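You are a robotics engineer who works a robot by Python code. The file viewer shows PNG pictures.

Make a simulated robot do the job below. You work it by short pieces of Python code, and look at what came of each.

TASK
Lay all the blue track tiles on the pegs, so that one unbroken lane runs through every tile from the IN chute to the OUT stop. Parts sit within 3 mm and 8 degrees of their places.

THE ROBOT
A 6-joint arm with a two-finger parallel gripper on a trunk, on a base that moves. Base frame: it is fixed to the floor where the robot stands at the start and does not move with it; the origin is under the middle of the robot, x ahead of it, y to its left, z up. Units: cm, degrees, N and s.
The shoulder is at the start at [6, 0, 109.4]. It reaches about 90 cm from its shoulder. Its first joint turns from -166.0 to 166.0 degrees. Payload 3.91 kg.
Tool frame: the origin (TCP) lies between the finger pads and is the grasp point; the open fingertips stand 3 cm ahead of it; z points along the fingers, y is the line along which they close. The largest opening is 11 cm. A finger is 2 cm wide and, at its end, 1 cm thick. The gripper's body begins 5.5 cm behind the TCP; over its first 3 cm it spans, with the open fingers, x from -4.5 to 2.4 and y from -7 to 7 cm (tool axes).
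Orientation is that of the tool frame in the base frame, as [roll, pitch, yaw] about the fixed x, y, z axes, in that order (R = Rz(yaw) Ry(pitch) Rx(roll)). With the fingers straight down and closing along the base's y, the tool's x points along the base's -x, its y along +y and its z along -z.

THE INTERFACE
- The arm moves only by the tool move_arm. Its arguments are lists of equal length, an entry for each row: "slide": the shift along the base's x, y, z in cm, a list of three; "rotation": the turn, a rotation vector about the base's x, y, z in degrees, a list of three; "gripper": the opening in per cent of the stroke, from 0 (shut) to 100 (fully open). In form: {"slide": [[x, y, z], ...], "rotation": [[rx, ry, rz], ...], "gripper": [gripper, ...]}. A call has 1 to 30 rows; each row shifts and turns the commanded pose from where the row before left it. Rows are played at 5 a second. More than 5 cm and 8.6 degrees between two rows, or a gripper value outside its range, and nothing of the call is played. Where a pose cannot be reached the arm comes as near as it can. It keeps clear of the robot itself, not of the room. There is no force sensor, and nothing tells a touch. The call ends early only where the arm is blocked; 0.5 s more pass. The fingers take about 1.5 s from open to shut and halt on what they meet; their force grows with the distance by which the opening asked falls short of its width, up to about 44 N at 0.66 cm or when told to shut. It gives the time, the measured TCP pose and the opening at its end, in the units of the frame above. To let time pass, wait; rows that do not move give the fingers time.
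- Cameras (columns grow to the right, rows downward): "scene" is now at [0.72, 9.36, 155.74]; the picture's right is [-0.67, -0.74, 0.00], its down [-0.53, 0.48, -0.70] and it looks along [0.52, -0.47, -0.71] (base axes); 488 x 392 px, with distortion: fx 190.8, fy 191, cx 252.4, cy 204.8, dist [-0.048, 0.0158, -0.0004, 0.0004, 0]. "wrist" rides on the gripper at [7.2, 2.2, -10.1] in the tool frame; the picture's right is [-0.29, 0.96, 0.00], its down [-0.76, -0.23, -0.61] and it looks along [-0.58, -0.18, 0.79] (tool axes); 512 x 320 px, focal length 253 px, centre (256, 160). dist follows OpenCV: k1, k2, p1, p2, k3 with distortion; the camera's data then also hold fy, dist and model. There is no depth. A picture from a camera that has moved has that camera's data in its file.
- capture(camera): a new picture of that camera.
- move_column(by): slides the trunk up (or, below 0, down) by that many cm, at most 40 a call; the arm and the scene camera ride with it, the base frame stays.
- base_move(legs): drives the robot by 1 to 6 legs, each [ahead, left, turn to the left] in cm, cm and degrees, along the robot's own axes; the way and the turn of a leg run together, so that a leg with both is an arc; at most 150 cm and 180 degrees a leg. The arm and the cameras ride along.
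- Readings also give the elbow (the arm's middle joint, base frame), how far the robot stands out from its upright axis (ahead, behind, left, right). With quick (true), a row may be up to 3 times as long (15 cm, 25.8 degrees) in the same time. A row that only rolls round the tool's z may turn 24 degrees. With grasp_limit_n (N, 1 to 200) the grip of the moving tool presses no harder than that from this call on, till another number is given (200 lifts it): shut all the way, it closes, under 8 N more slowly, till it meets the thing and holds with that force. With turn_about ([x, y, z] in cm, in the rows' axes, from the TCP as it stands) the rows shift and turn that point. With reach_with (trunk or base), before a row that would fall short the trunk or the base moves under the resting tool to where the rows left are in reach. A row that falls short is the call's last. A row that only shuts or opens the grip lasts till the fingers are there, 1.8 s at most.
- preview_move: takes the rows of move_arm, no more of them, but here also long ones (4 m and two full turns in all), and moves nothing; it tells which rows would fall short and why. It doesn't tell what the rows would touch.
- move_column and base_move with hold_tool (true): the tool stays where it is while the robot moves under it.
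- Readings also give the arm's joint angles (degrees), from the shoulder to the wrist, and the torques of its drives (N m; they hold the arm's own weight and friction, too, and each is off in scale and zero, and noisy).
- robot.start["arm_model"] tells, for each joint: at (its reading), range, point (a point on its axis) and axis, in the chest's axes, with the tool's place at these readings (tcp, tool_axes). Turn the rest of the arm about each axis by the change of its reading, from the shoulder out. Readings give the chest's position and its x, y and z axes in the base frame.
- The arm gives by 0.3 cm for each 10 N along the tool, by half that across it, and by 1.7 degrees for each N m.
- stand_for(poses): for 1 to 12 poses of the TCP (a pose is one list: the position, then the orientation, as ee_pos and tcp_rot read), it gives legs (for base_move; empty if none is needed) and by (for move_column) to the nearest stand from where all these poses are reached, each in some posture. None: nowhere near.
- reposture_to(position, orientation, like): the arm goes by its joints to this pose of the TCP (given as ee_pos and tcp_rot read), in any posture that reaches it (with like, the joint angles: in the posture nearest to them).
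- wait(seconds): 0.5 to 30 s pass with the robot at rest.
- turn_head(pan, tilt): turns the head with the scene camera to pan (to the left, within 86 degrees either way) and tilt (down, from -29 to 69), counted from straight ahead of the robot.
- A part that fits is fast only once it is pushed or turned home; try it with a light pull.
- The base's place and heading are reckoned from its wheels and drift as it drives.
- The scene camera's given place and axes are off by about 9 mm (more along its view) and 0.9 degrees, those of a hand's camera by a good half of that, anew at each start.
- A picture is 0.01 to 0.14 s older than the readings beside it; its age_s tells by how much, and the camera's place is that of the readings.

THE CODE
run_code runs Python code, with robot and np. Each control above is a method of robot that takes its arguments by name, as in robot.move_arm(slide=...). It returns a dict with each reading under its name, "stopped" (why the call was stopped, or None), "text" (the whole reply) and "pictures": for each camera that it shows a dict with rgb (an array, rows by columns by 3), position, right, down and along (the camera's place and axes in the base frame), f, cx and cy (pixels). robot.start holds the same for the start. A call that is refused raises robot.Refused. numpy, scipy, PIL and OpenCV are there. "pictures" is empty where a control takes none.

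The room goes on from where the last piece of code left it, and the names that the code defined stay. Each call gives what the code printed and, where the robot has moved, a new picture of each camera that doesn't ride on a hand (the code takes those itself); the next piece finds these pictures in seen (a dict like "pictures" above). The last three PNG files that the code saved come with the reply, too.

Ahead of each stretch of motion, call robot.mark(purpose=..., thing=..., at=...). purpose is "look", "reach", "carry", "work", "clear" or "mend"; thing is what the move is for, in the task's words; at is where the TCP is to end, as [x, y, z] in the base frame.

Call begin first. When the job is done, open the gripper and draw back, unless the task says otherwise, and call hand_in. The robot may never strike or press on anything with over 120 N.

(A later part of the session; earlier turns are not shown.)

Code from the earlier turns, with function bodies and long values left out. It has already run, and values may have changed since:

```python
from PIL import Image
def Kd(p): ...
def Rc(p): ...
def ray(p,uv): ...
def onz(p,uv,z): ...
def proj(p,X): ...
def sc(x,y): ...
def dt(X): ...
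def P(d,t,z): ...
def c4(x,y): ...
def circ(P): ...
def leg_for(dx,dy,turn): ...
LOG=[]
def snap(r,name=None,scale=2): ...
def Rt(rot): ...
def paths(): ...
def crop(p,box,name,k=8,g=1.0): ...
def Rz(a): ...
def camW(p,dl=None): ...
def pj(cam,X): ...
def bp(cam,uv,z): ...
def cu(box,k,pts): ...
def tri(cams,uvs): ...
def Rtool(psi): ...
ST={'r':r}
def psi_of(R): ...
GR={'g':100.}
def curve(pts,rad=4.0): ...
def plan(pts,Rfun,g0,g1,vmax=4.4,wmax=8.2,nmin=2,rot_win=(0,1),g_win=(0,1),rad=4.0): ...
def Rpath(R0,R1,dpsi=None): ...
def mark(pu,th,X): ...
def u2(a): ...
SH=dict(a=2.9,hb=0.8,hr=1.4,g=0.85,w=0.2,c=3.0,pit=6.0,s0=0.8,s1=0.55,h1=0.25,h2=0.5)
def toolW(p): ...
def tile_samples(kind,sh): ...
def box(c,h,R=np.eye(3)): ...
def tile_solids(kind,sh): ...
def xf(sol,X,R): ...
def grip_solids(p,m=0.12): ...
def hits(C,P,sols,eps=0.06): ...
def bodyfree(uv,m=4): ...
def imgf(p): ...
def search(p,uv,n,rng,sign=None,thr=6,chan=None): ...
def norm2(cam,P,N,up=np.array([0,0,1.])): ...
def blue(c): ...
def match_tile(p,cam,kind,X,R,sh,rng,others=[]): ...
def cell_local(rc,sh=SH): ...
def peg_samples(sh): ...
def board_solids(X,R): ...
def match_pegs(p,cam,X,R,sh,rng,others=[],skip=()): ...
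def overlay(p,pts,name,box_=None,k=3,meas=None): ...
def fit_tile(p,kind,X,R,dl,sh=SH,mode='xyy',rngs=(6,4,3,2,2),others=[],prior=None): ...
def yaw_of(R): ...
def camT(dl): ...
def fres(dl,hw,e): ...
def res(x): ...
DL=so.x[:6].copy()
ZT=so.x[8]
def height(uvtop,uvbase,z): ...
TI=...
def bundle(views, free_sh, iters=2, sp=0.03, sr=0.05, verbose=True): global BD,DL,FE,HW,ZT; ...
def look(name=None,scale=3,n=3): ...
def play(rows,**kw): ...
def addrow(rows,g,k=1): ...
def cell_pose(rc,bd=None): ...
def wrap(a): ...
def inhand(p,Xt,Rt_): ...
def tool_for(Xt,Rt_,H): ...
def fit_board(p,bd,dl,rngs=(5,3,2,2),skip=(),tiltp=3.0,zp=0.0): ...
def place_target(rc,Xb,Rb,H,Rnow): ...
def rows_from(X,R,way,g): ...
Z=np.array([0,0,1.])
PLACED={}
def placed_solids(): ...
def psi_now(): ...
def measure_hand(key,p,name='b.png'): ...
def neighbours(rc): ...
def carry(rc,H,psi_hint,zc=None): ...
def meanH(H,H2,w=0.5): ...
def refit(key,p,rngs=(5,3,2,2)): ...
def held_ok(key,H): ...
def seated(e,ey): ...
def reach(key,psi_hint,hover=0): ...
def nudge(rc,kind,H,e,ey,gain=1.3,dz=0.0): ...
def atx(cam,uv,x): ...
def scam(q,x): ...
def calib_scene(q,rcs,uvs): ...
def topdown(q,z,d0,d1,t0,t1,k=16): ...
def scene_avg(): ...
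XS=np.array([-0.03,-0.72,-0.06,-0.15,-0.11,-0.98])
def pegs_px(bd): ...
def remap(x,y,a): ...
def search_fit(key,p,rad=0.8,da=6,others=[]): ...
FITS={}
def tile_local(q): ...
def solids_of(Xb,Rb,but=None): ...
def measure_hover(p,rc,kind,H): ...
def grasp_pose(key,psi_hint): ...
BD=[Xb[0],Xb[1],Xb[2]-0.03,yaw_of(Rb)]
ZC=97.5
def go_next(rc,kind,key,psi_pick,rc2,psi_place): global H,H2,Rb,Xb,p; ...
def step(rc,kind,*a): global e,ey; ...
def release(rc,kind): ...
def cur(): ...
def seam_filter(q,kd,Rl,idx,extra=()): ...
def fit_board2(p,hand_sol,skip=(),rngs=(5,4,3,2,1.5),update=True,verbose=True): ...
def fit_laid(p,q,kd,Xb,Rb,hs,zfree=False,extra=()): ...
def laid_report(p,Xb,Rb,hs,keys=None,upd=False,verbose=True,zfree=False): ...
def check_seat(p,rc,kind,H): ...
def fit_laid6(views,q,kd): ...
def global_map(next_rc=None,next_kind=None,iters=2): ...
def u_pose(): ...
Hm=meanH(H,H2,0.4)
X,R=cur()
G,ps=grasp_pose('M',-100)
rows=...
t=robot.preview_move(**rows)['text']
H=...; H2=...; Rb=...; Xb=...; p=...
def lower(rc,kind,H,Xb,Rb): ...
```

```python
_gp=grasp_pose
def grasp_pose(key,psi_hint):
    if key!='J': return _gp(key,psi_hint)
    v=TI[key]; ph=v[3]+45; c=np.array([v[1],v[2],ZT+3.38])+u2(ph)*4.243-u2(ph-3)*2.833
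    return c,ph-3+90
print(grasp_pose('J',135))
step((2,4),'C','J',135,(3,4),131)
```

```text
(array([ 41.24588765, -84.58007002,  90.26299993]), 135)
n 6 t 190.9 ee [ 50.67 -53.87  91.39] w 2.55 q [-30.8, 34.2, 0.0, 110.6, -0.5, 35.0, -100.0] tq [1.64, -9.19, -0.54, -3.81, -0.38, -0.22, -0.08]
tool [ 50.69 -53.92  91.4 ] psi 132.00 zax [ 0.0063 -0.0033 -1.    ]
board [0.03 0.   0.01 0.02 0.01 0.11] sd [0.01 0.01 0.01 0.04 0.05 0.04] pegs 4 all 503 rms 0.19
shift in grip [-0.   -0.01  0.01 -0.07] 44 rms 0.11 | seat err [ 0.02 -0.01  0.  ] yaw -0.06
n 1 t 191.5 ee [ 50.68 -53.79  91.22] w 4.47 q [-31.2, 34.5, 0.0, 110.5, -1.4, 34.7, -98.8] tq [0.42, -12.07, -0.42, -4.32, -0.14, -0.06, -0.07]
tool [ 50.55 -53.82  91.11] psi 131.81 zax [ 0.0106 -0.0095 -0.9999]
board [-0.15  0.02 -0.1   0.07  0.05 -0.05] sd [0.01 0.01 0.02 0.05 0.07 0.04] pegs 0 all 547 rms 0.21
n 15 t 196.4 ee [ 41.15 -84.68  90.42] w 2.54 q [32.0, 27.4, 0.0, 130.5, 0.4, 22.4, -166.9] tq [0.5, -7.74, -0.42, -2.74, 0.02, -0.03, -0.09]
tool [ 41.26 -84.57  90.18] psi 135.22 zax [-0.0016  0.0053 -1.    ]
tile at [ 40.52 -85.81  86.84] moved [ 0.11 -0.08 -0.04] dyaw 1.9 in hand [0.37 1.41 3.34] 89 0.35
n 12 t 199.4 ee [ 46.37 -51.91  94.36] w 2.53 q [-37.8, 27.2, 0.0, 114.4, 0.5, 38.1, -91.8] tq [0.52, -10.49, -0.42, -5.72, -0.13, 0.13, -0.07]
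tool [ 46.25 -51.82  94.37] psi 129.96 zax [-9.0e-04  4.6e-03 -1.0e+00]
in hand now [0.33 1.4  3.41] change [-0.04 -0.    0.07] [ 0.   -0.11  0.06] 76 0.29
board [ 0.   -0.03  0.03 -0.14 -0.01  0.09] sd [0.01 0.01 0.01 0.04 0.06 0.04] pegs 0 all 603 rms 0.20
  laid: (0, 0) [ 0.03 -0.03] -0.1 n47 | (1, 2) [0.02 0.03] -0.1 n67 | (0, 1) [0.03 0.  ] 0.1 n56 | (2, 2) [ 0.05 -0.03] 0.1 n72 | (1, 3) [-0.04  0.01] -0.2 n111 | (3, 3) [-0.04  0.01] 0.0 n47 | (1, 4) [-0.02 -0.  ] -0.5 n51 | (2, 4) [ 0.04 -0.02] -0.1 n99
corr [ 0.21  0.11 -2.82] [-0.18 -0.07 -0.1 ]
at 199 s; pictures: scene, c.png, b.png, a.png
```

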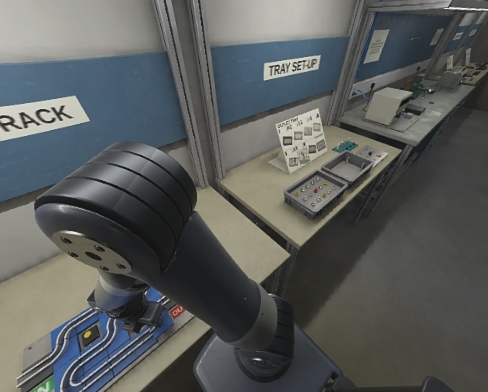

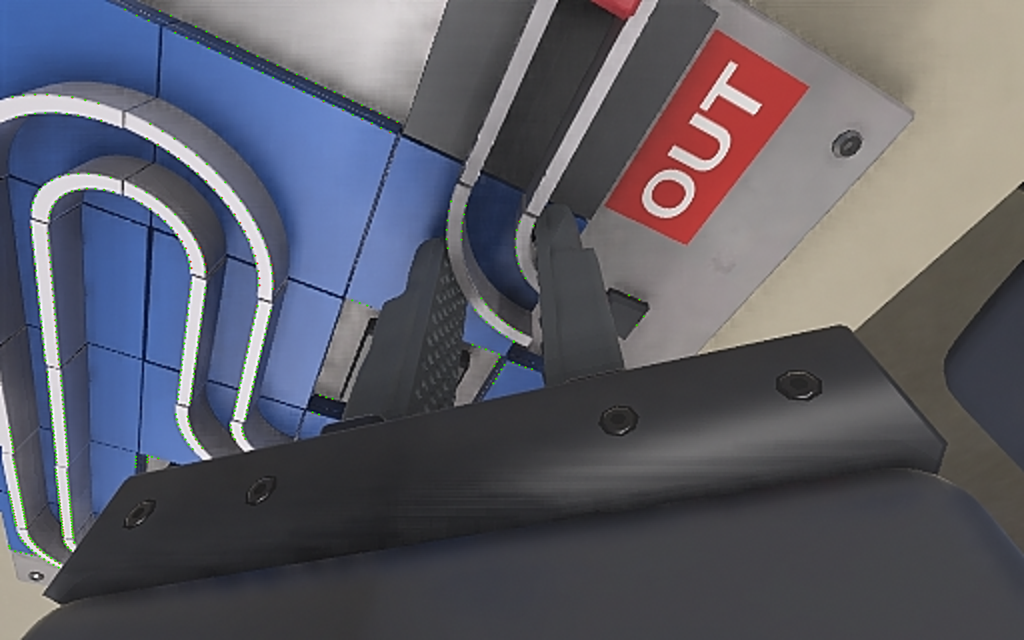

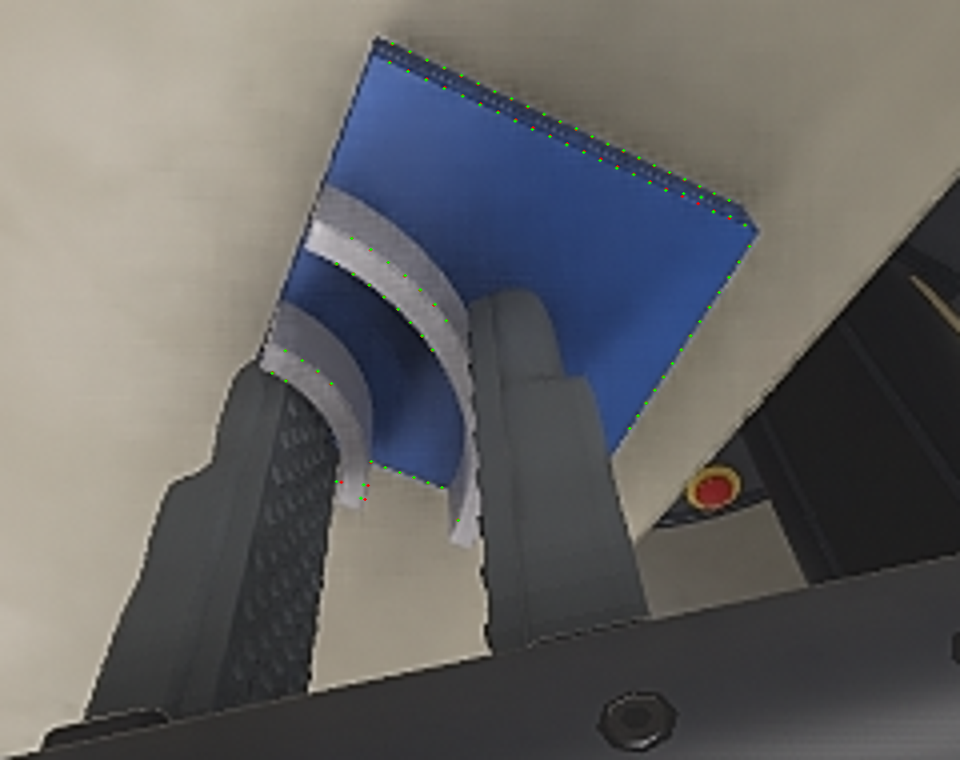

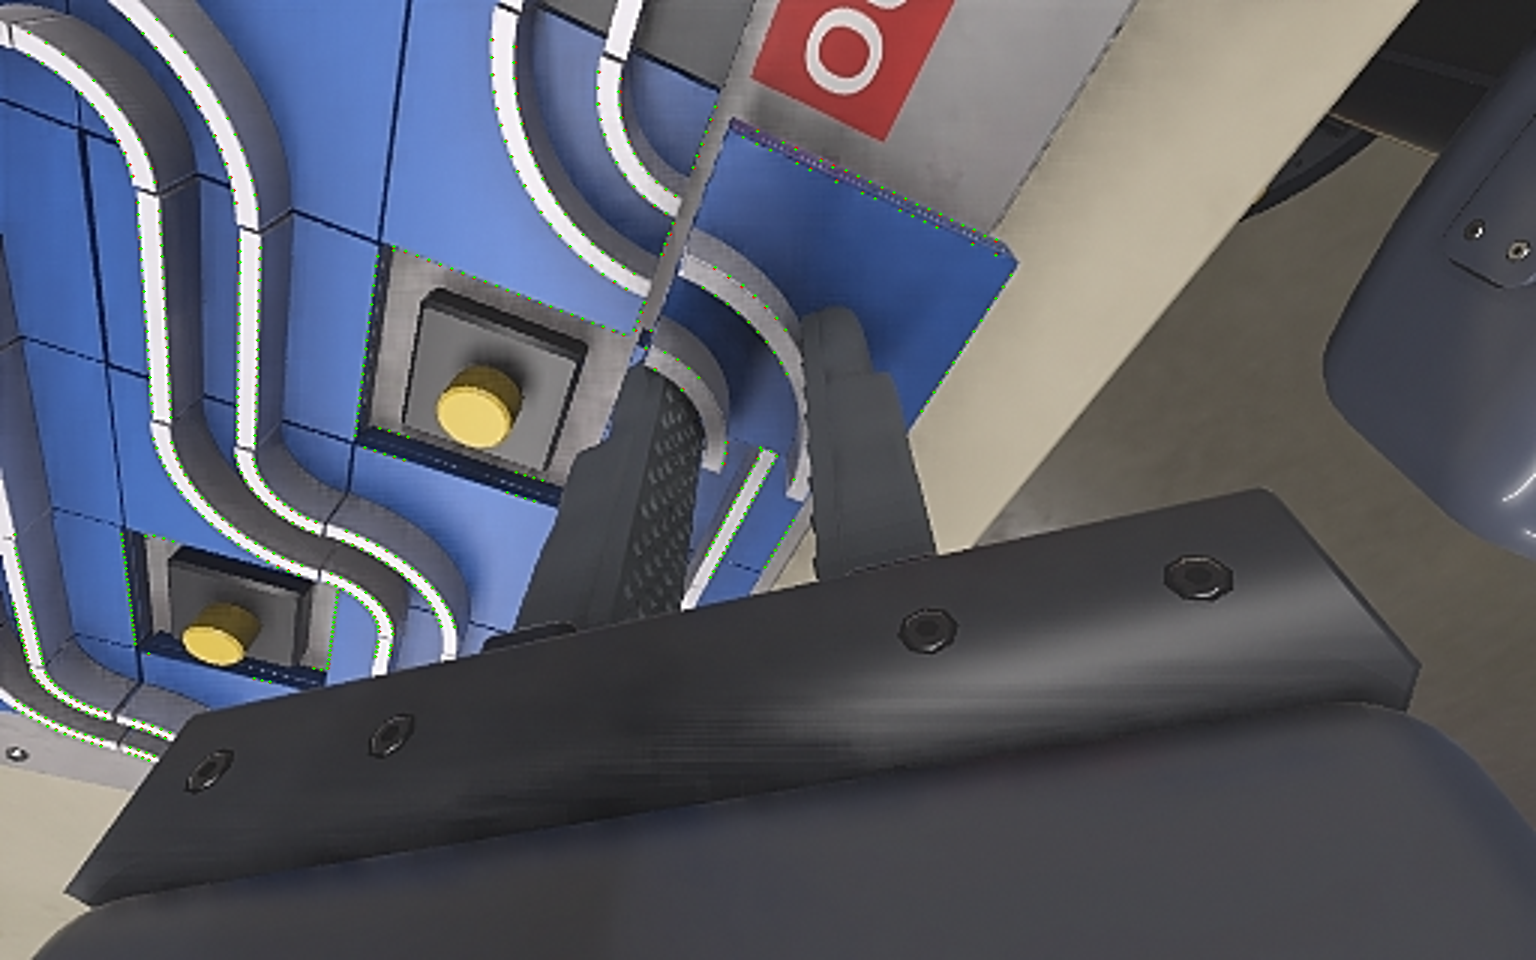

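```python
global_map((3,4),'C',2)
H2,Xb,Rb=measure_hover(p,(3,4),'C',H)
Hm=meanH(H,H2,0.3)
e,ey=lower((3,4),'C',Hm,Xb,Rb)
```

```text
views 45 rms 0.13 {(2, 0): [-0.03, -0.03, 0.07], (1, 0): [-0.05, 0.02, 0.43], (0, 0): [0.03, -0.02, -0.08], (2, 1): [0.03, -0.04, -0.08], (3, 0): [-0.03, 0.04, -0.47], (1, 2): [0.02, 0.04, 0.04], (0, 1): [0.02, 0.0, 0.21], (0, 2): [-0.03, -0.01, -0.03], (0, 3): [-0.0, 0.02, 0.13], (2, 2): [0.03, -0.02, 0.09], (1, 3): [-0.03, 0.01, -0.01], (3, 1): [-0.03, 0.04, -0.15], (3, 2): [-0.04, -0.03, 0.06], (3, 3): [-0.04, 0.03, 0.01], (0, 4): [-0.03, 0.02, 0.03], (1, 4): [-0.01, 0.01, -0.18], (2, 4): [0.04, -0.01, -0.09]}
mean board offset at this stand [-0.01  0.01 -0.01 -0.02 -0.02  0.02] last [-0.   -0.04  0.03 -0.1   0.04  0.07]
in hand now [0.33 1.4  3.41] change [-0.04 -0.    0.07] [ 0.   -0.11  0.06] 76 0.29
board [-0.   -0.04  0.03 -0.11  0.03  0.07] sd [0.   0.01 0.01 0.04 0.06 0.03] pegs 0 all 601 rms 0.14
  laid: (0, 0) [ 0.03 -0.03] -0.1 n47 | (1, 2) [0.02 0.03] -0.1 n67 | (0, 1) [0.02 0.  ] 0.2 n56 | (2, 2) [ 0.04 -0.02] 0.1 n75 | (1, 3) [-0.04  0.01] -0.1 n111 | (3, 3) [-0.04  0.02] 0.0 n47 | (1, 4) [-0.  0.] -0.3 n51 | (2, 4) [ 0.04 -0.01] -0.1 n99
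corr [ 0.21  0.1  -2.81] [-0.14 -0.03 -0.12]
n 6 t 200.8 ee [ 46.48 -51.7   91.43] w 2.53 q [-37.5, 32.2, 0.0, 114.5, 0.8, 33.3, -92.3] tq [1.48, -11.58, -0.28, -5.6, -0.3, -0.72, -0.22]
tool [ 46.56 -51.56  91.45] psi 129.79 zax [-0.0047  0.0041 -1.    ]
board [ 0.08  0.12  0.   -0.06 -0.01  0.  ] sd [0.01 0.01 0.01 0.04 0.07 0.04] pegs 0 all 399 rms 0.16
shift in grip [ 0.01 -0.01  0.01 -0.05] 85 rms 0.26 | seat err [ 0.03 -0.03 -0.01] yaw 0.01
at 201 s; pictures: scene, a.png
```

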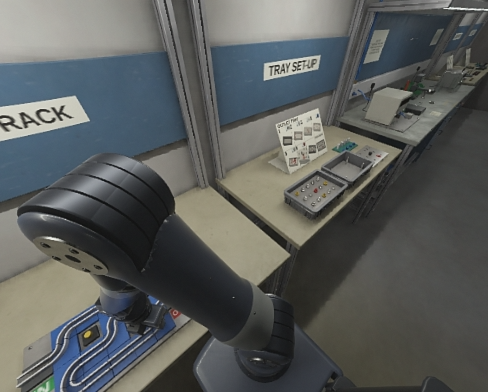

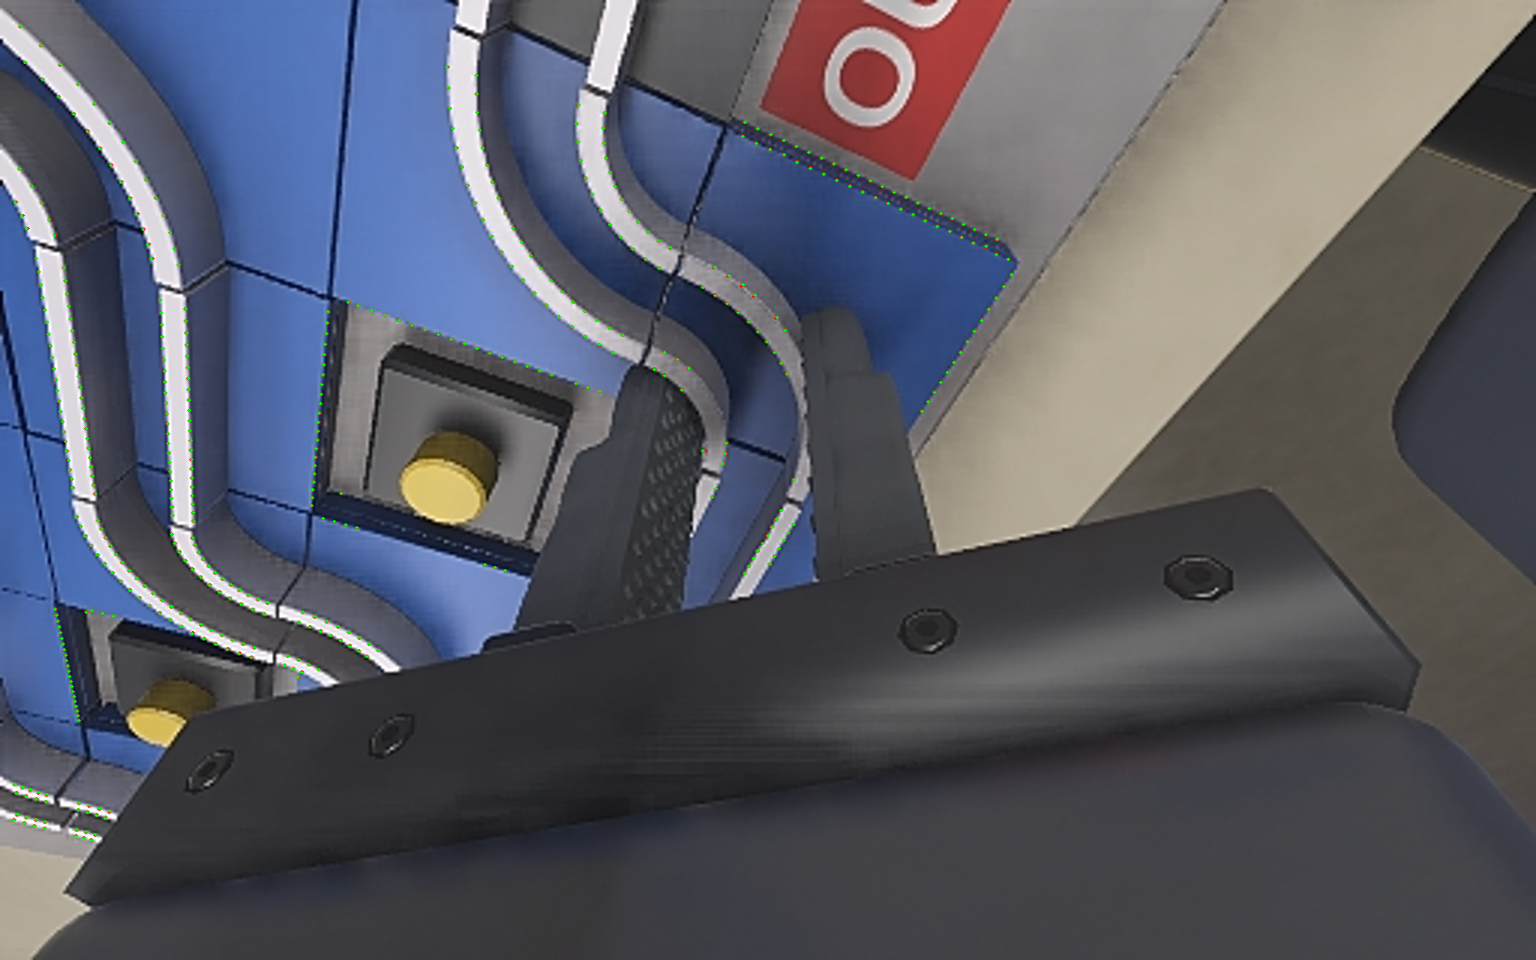

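```python
release((3,4),'C')
X,R=cur(); E_=np.array([53,-57,115.]); mark('clear','blue track tiles',E_)
rows=plan([X,[X[0],X[1],99],E_],Rpath(R,Rtool(112)),40,100,rot_win=(0.25,1),g_win=(0.25,1),rad=4)
t=robot.preview_move(**rows)['text']; print(t)
if 'every row' in t:
    play(rows); p=look('a.png')
    Xb,Rb,ib=fit_board2(p,[],update=False)
    for q_ in PLACED:
        o=fit_laid(p,q_,PLACED[q_],Xb,Rb,[],True); print(q_,PLACED[q_],None if o is None else (o[0].round(2),round(o[1],1),o[2],round(o[3],2)))
    q=scene_avg(); Image.fromarray(topdown(scam(q,XS),BD[2]+1.7,38,72,-66,-16,24)).save('b.png')
```

```text
n 1 t 202.1 ee [ 46.53 -51.82  91.54] w 4.43 q [-37.7, 32.2, 0.0, 114.6, -0.2, 33.2, -91.3] tq [-0.09, -11.16, -0.51, -3.99, -0.01, 0.2, -0.05]
tool [ 46.45 -51.77  91.52] psi 129.82 zax [ 2.e-04 -9.e-04 -1.e+00]
board [-0.11  0.02  0.07  0.01  0.03  0.08] sd [0.   0.01 0.01 0.04 0.07 0.03] pegs 0 all 537 rms 0.26
every row is in reach
n 9 t 204.4 ee [ 52.87 -57.1  115.07] w 11.0 q [-24.4, 9.7, 0.0, 92.5, 0.1, 77.4, -87.1] tq [-0.03, -6.96, -0.6, -9.63, -0.15, -0.07, -0.03]
tool [ 53.04 -57.03 115.17] psi 112.12 zax [ 0.0046  0.0032 -1.    ]
board [ 0.07 -0.04  0.03 -0.03  0.04  0.01] sd [0.01 0.01 0.02 0.06 0.08 0.03] pegs 0 all 1525 rms 0.13
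(2, 0) C (array([-0.03, -0.03, -0.  ]), np.float64(0.1), 37, np.float64(0.13))
(1, 0) C (array([-0.02,  0.  , -0.  ]), np.float64(0.5), 89, np.float64(0.24))
(0, 0) C (array([ 0.02, -0.04,  0.  ]), np.float64(-0.2), 99, np.float64(0.16))
(2, 1) S (array([ 0.03, -0.04,  0.04]), np.float64(-0.0), 108, np.float64(0.1))
(3, 0) C None
(1, 2) C (array([0.  , 0.03, 0.01]), np.float64(0.0), 77, np.float64(0.08))
(0, 1) S (array([0.02, 0.  , 0.05]), np.float64(0.2), 85, np.float64(0.14))
(0, 2) S (array([-0.03, -0.01,  0.03]), np.float64(-0.1), 109, np.float64(0.11))
(0, 3) S (array([-0.  ,  0.02,  0.01]), np.float64(0.1), 110, np.float64(0.11))
(2, 2) C (array([ 0.03, -0.03,  0.01]), np.float64(0.1), 64, np.float64(0.09))
(1, 3) S (array([-0.05,  0.01,  0.18]), np.float64(-0.1), 88, np.float64(0.13))
(3, 1) S (array([-0.02,  0.04,  0.03]), np.float64(-0.2), 110, np.float64(0.07))
(3, 2) S (array([-0.03, -0.03,  0.02]), np.float64(0.1), 110, np.float64(0.06))
(3, 3) S (array([-0.03,  0.03,  0.02]), np.float64(0.0), 110, np.float64(0.06))
(0, 4) C (array([-0.04,  0.01, -0.02]), np.float64(-0.2), 86, np.float64(0.06))
(1, 4) C (array([-0.  ,  0.01,  0.02]), np.float64(-0.3), 64, np.float64(0.07))
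(2, 4) C (array([ 0.03, -0.01,  0.02]), np.float64(0.0), 86, np.float64(0.05))
(3, 4) C (array([ 0.02, -0.02, -0.06]), np.float64(0.0), 86, np.float64(0.07))
at 204 s; pictures: scene, a.png, b.png
```

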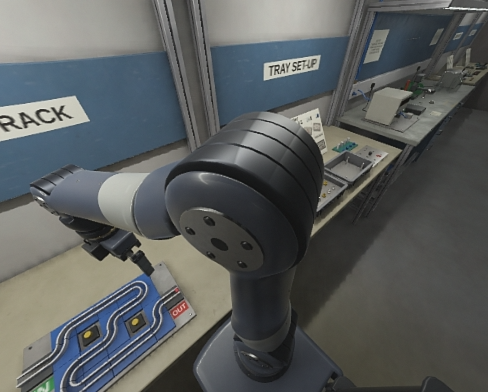

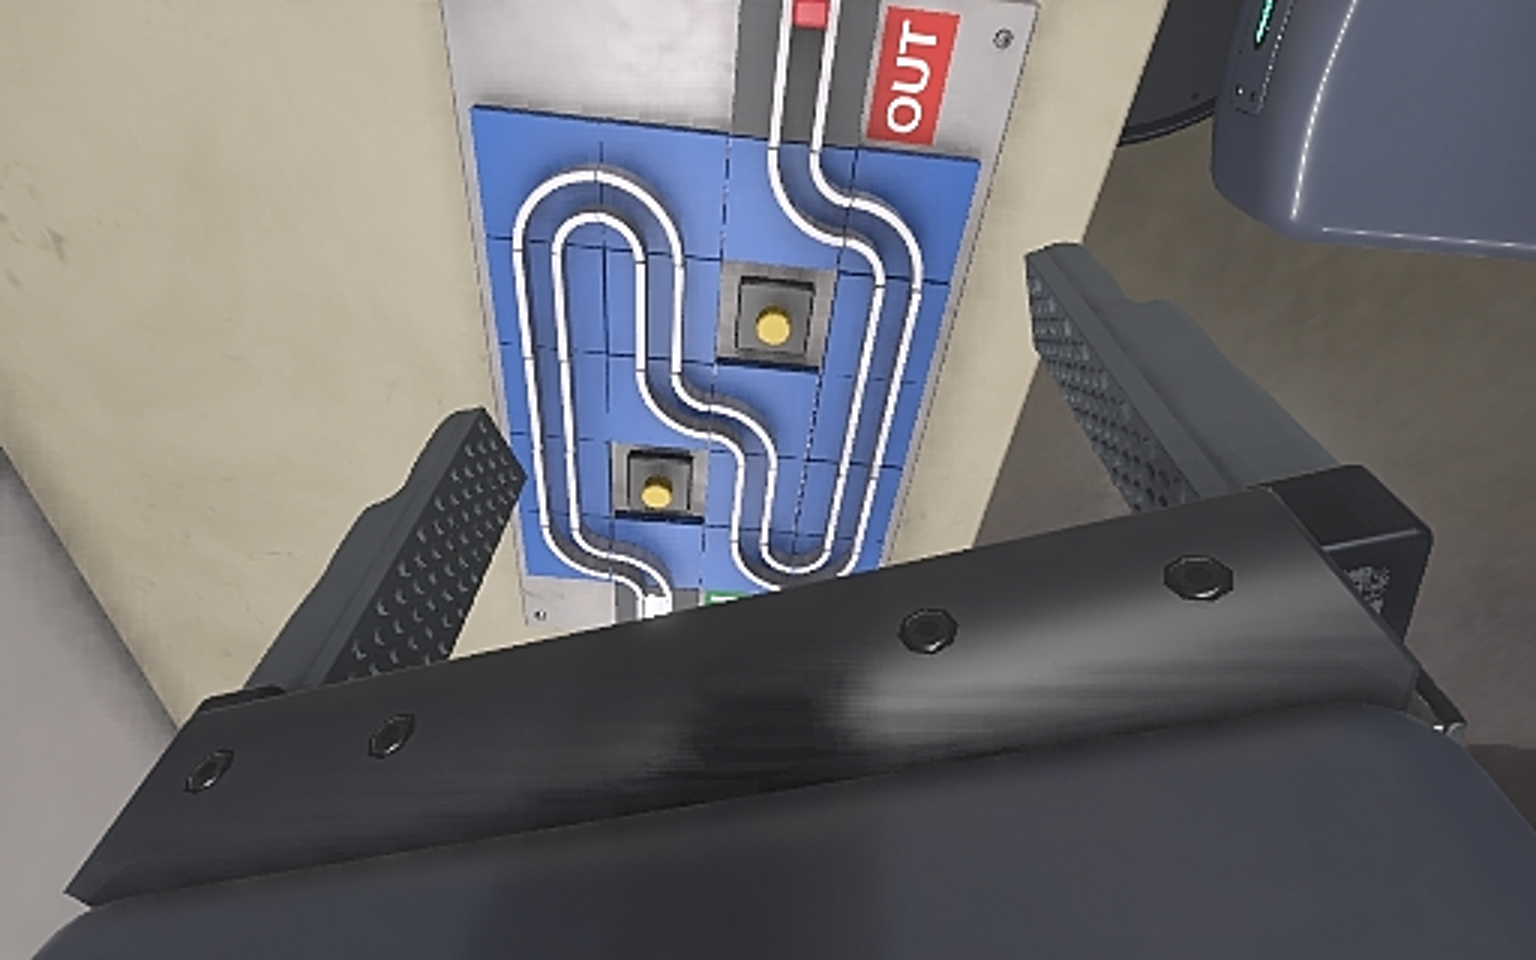

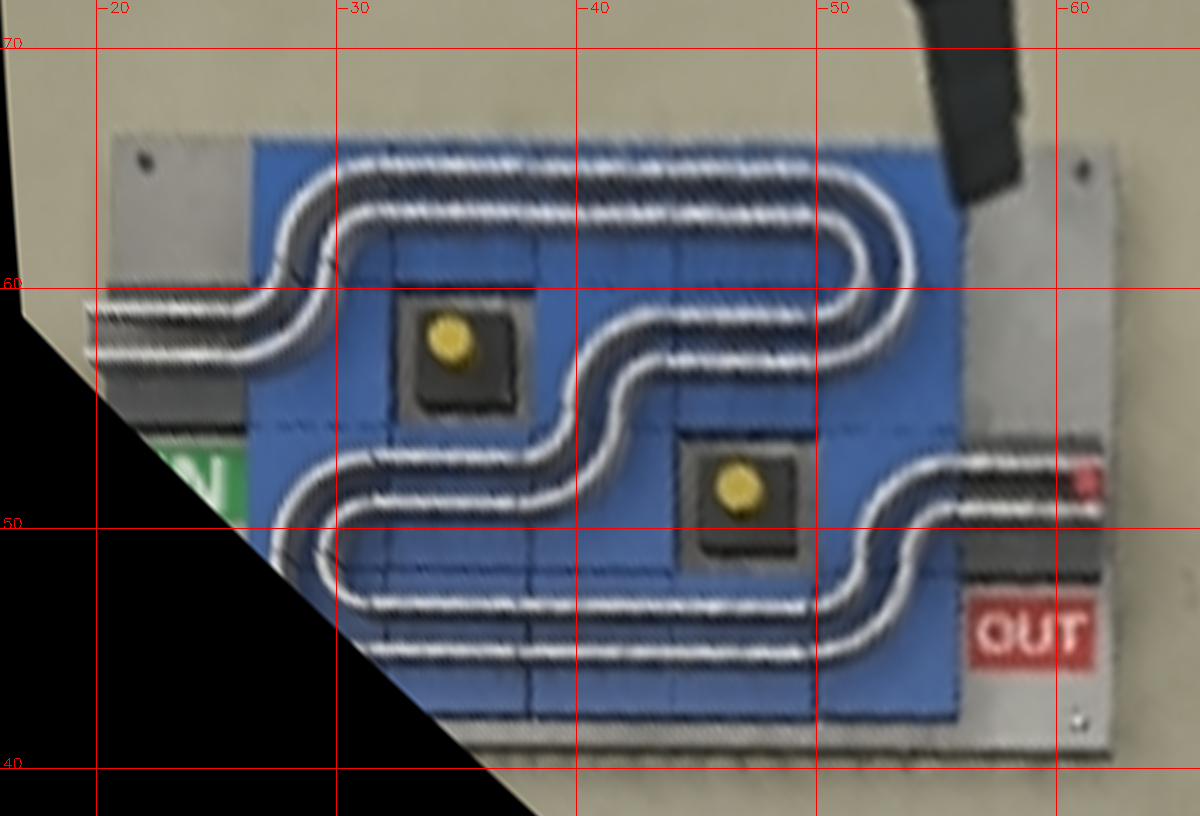

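```python
full=dict(PLACED); order=list(full.items())
tp=[pp for pp in LOG if pp.get('tilted') and toolW(pp)[0][0]<70]
views=[]
for pp,k in [(tp[0],14),(tp[-1],15),(LOG[-1],18),(LOG[-2],18)]:
    PLACED.clear(); PLACED.update({q_:kd for q_,kd in order[:k] if q_!=(1,3)})
    Xb,Rb,ib=fit_board2(pp,xf([box([0,0,0],[3.2,3.2,1.6])],toolW(pp)[0]+toolW(pp)[1][:,2]*3,np.eye(3)) if k==14 else [],skip=((1,3),(0,4)) if k==14 else ((1,3),),update=False); views.append((pp,Xb,Rb,[]))
PLACED.clear(); PLACED.update(full)
x=fit_laid6(views,(1,3),'S')
```

```text
board [-0.12  0.05 -0.01 -0.03  0.02 -0.03] sd [0.01 0.03 0.02 0.12 0.05 0.09] pegs 34 all 106 rms 0.17
board [ 0.02  0.   -0.06 -0.05  0.02  0.01] sd [0.01 0.02 0.01 0.09 0.03 0.06] pegs 24 all 232 rms 0.25
board [ 0.07 -0.04  0.03 -0.03  0.03  0.01] sd [0.01 0.01 0.02 0.06 0.08 0.03] pegs 0 all 1437 rms 0.12
board [-0.11  0.01  0.08 -0.01  0.06  0.07] sd [0.   0.01 0.01 0.04 0.08 0.04] pegs 0 all 428 rms 0.25
(1, 3) [-0.04 -0.   -0.01  0.08  0.14 -0.07] [93, 74, 88, 111] rms 0.17
at 204 s; pictures: none, as the robot has not moved
```

Request:
hand_in()

```text
Handed in.
```

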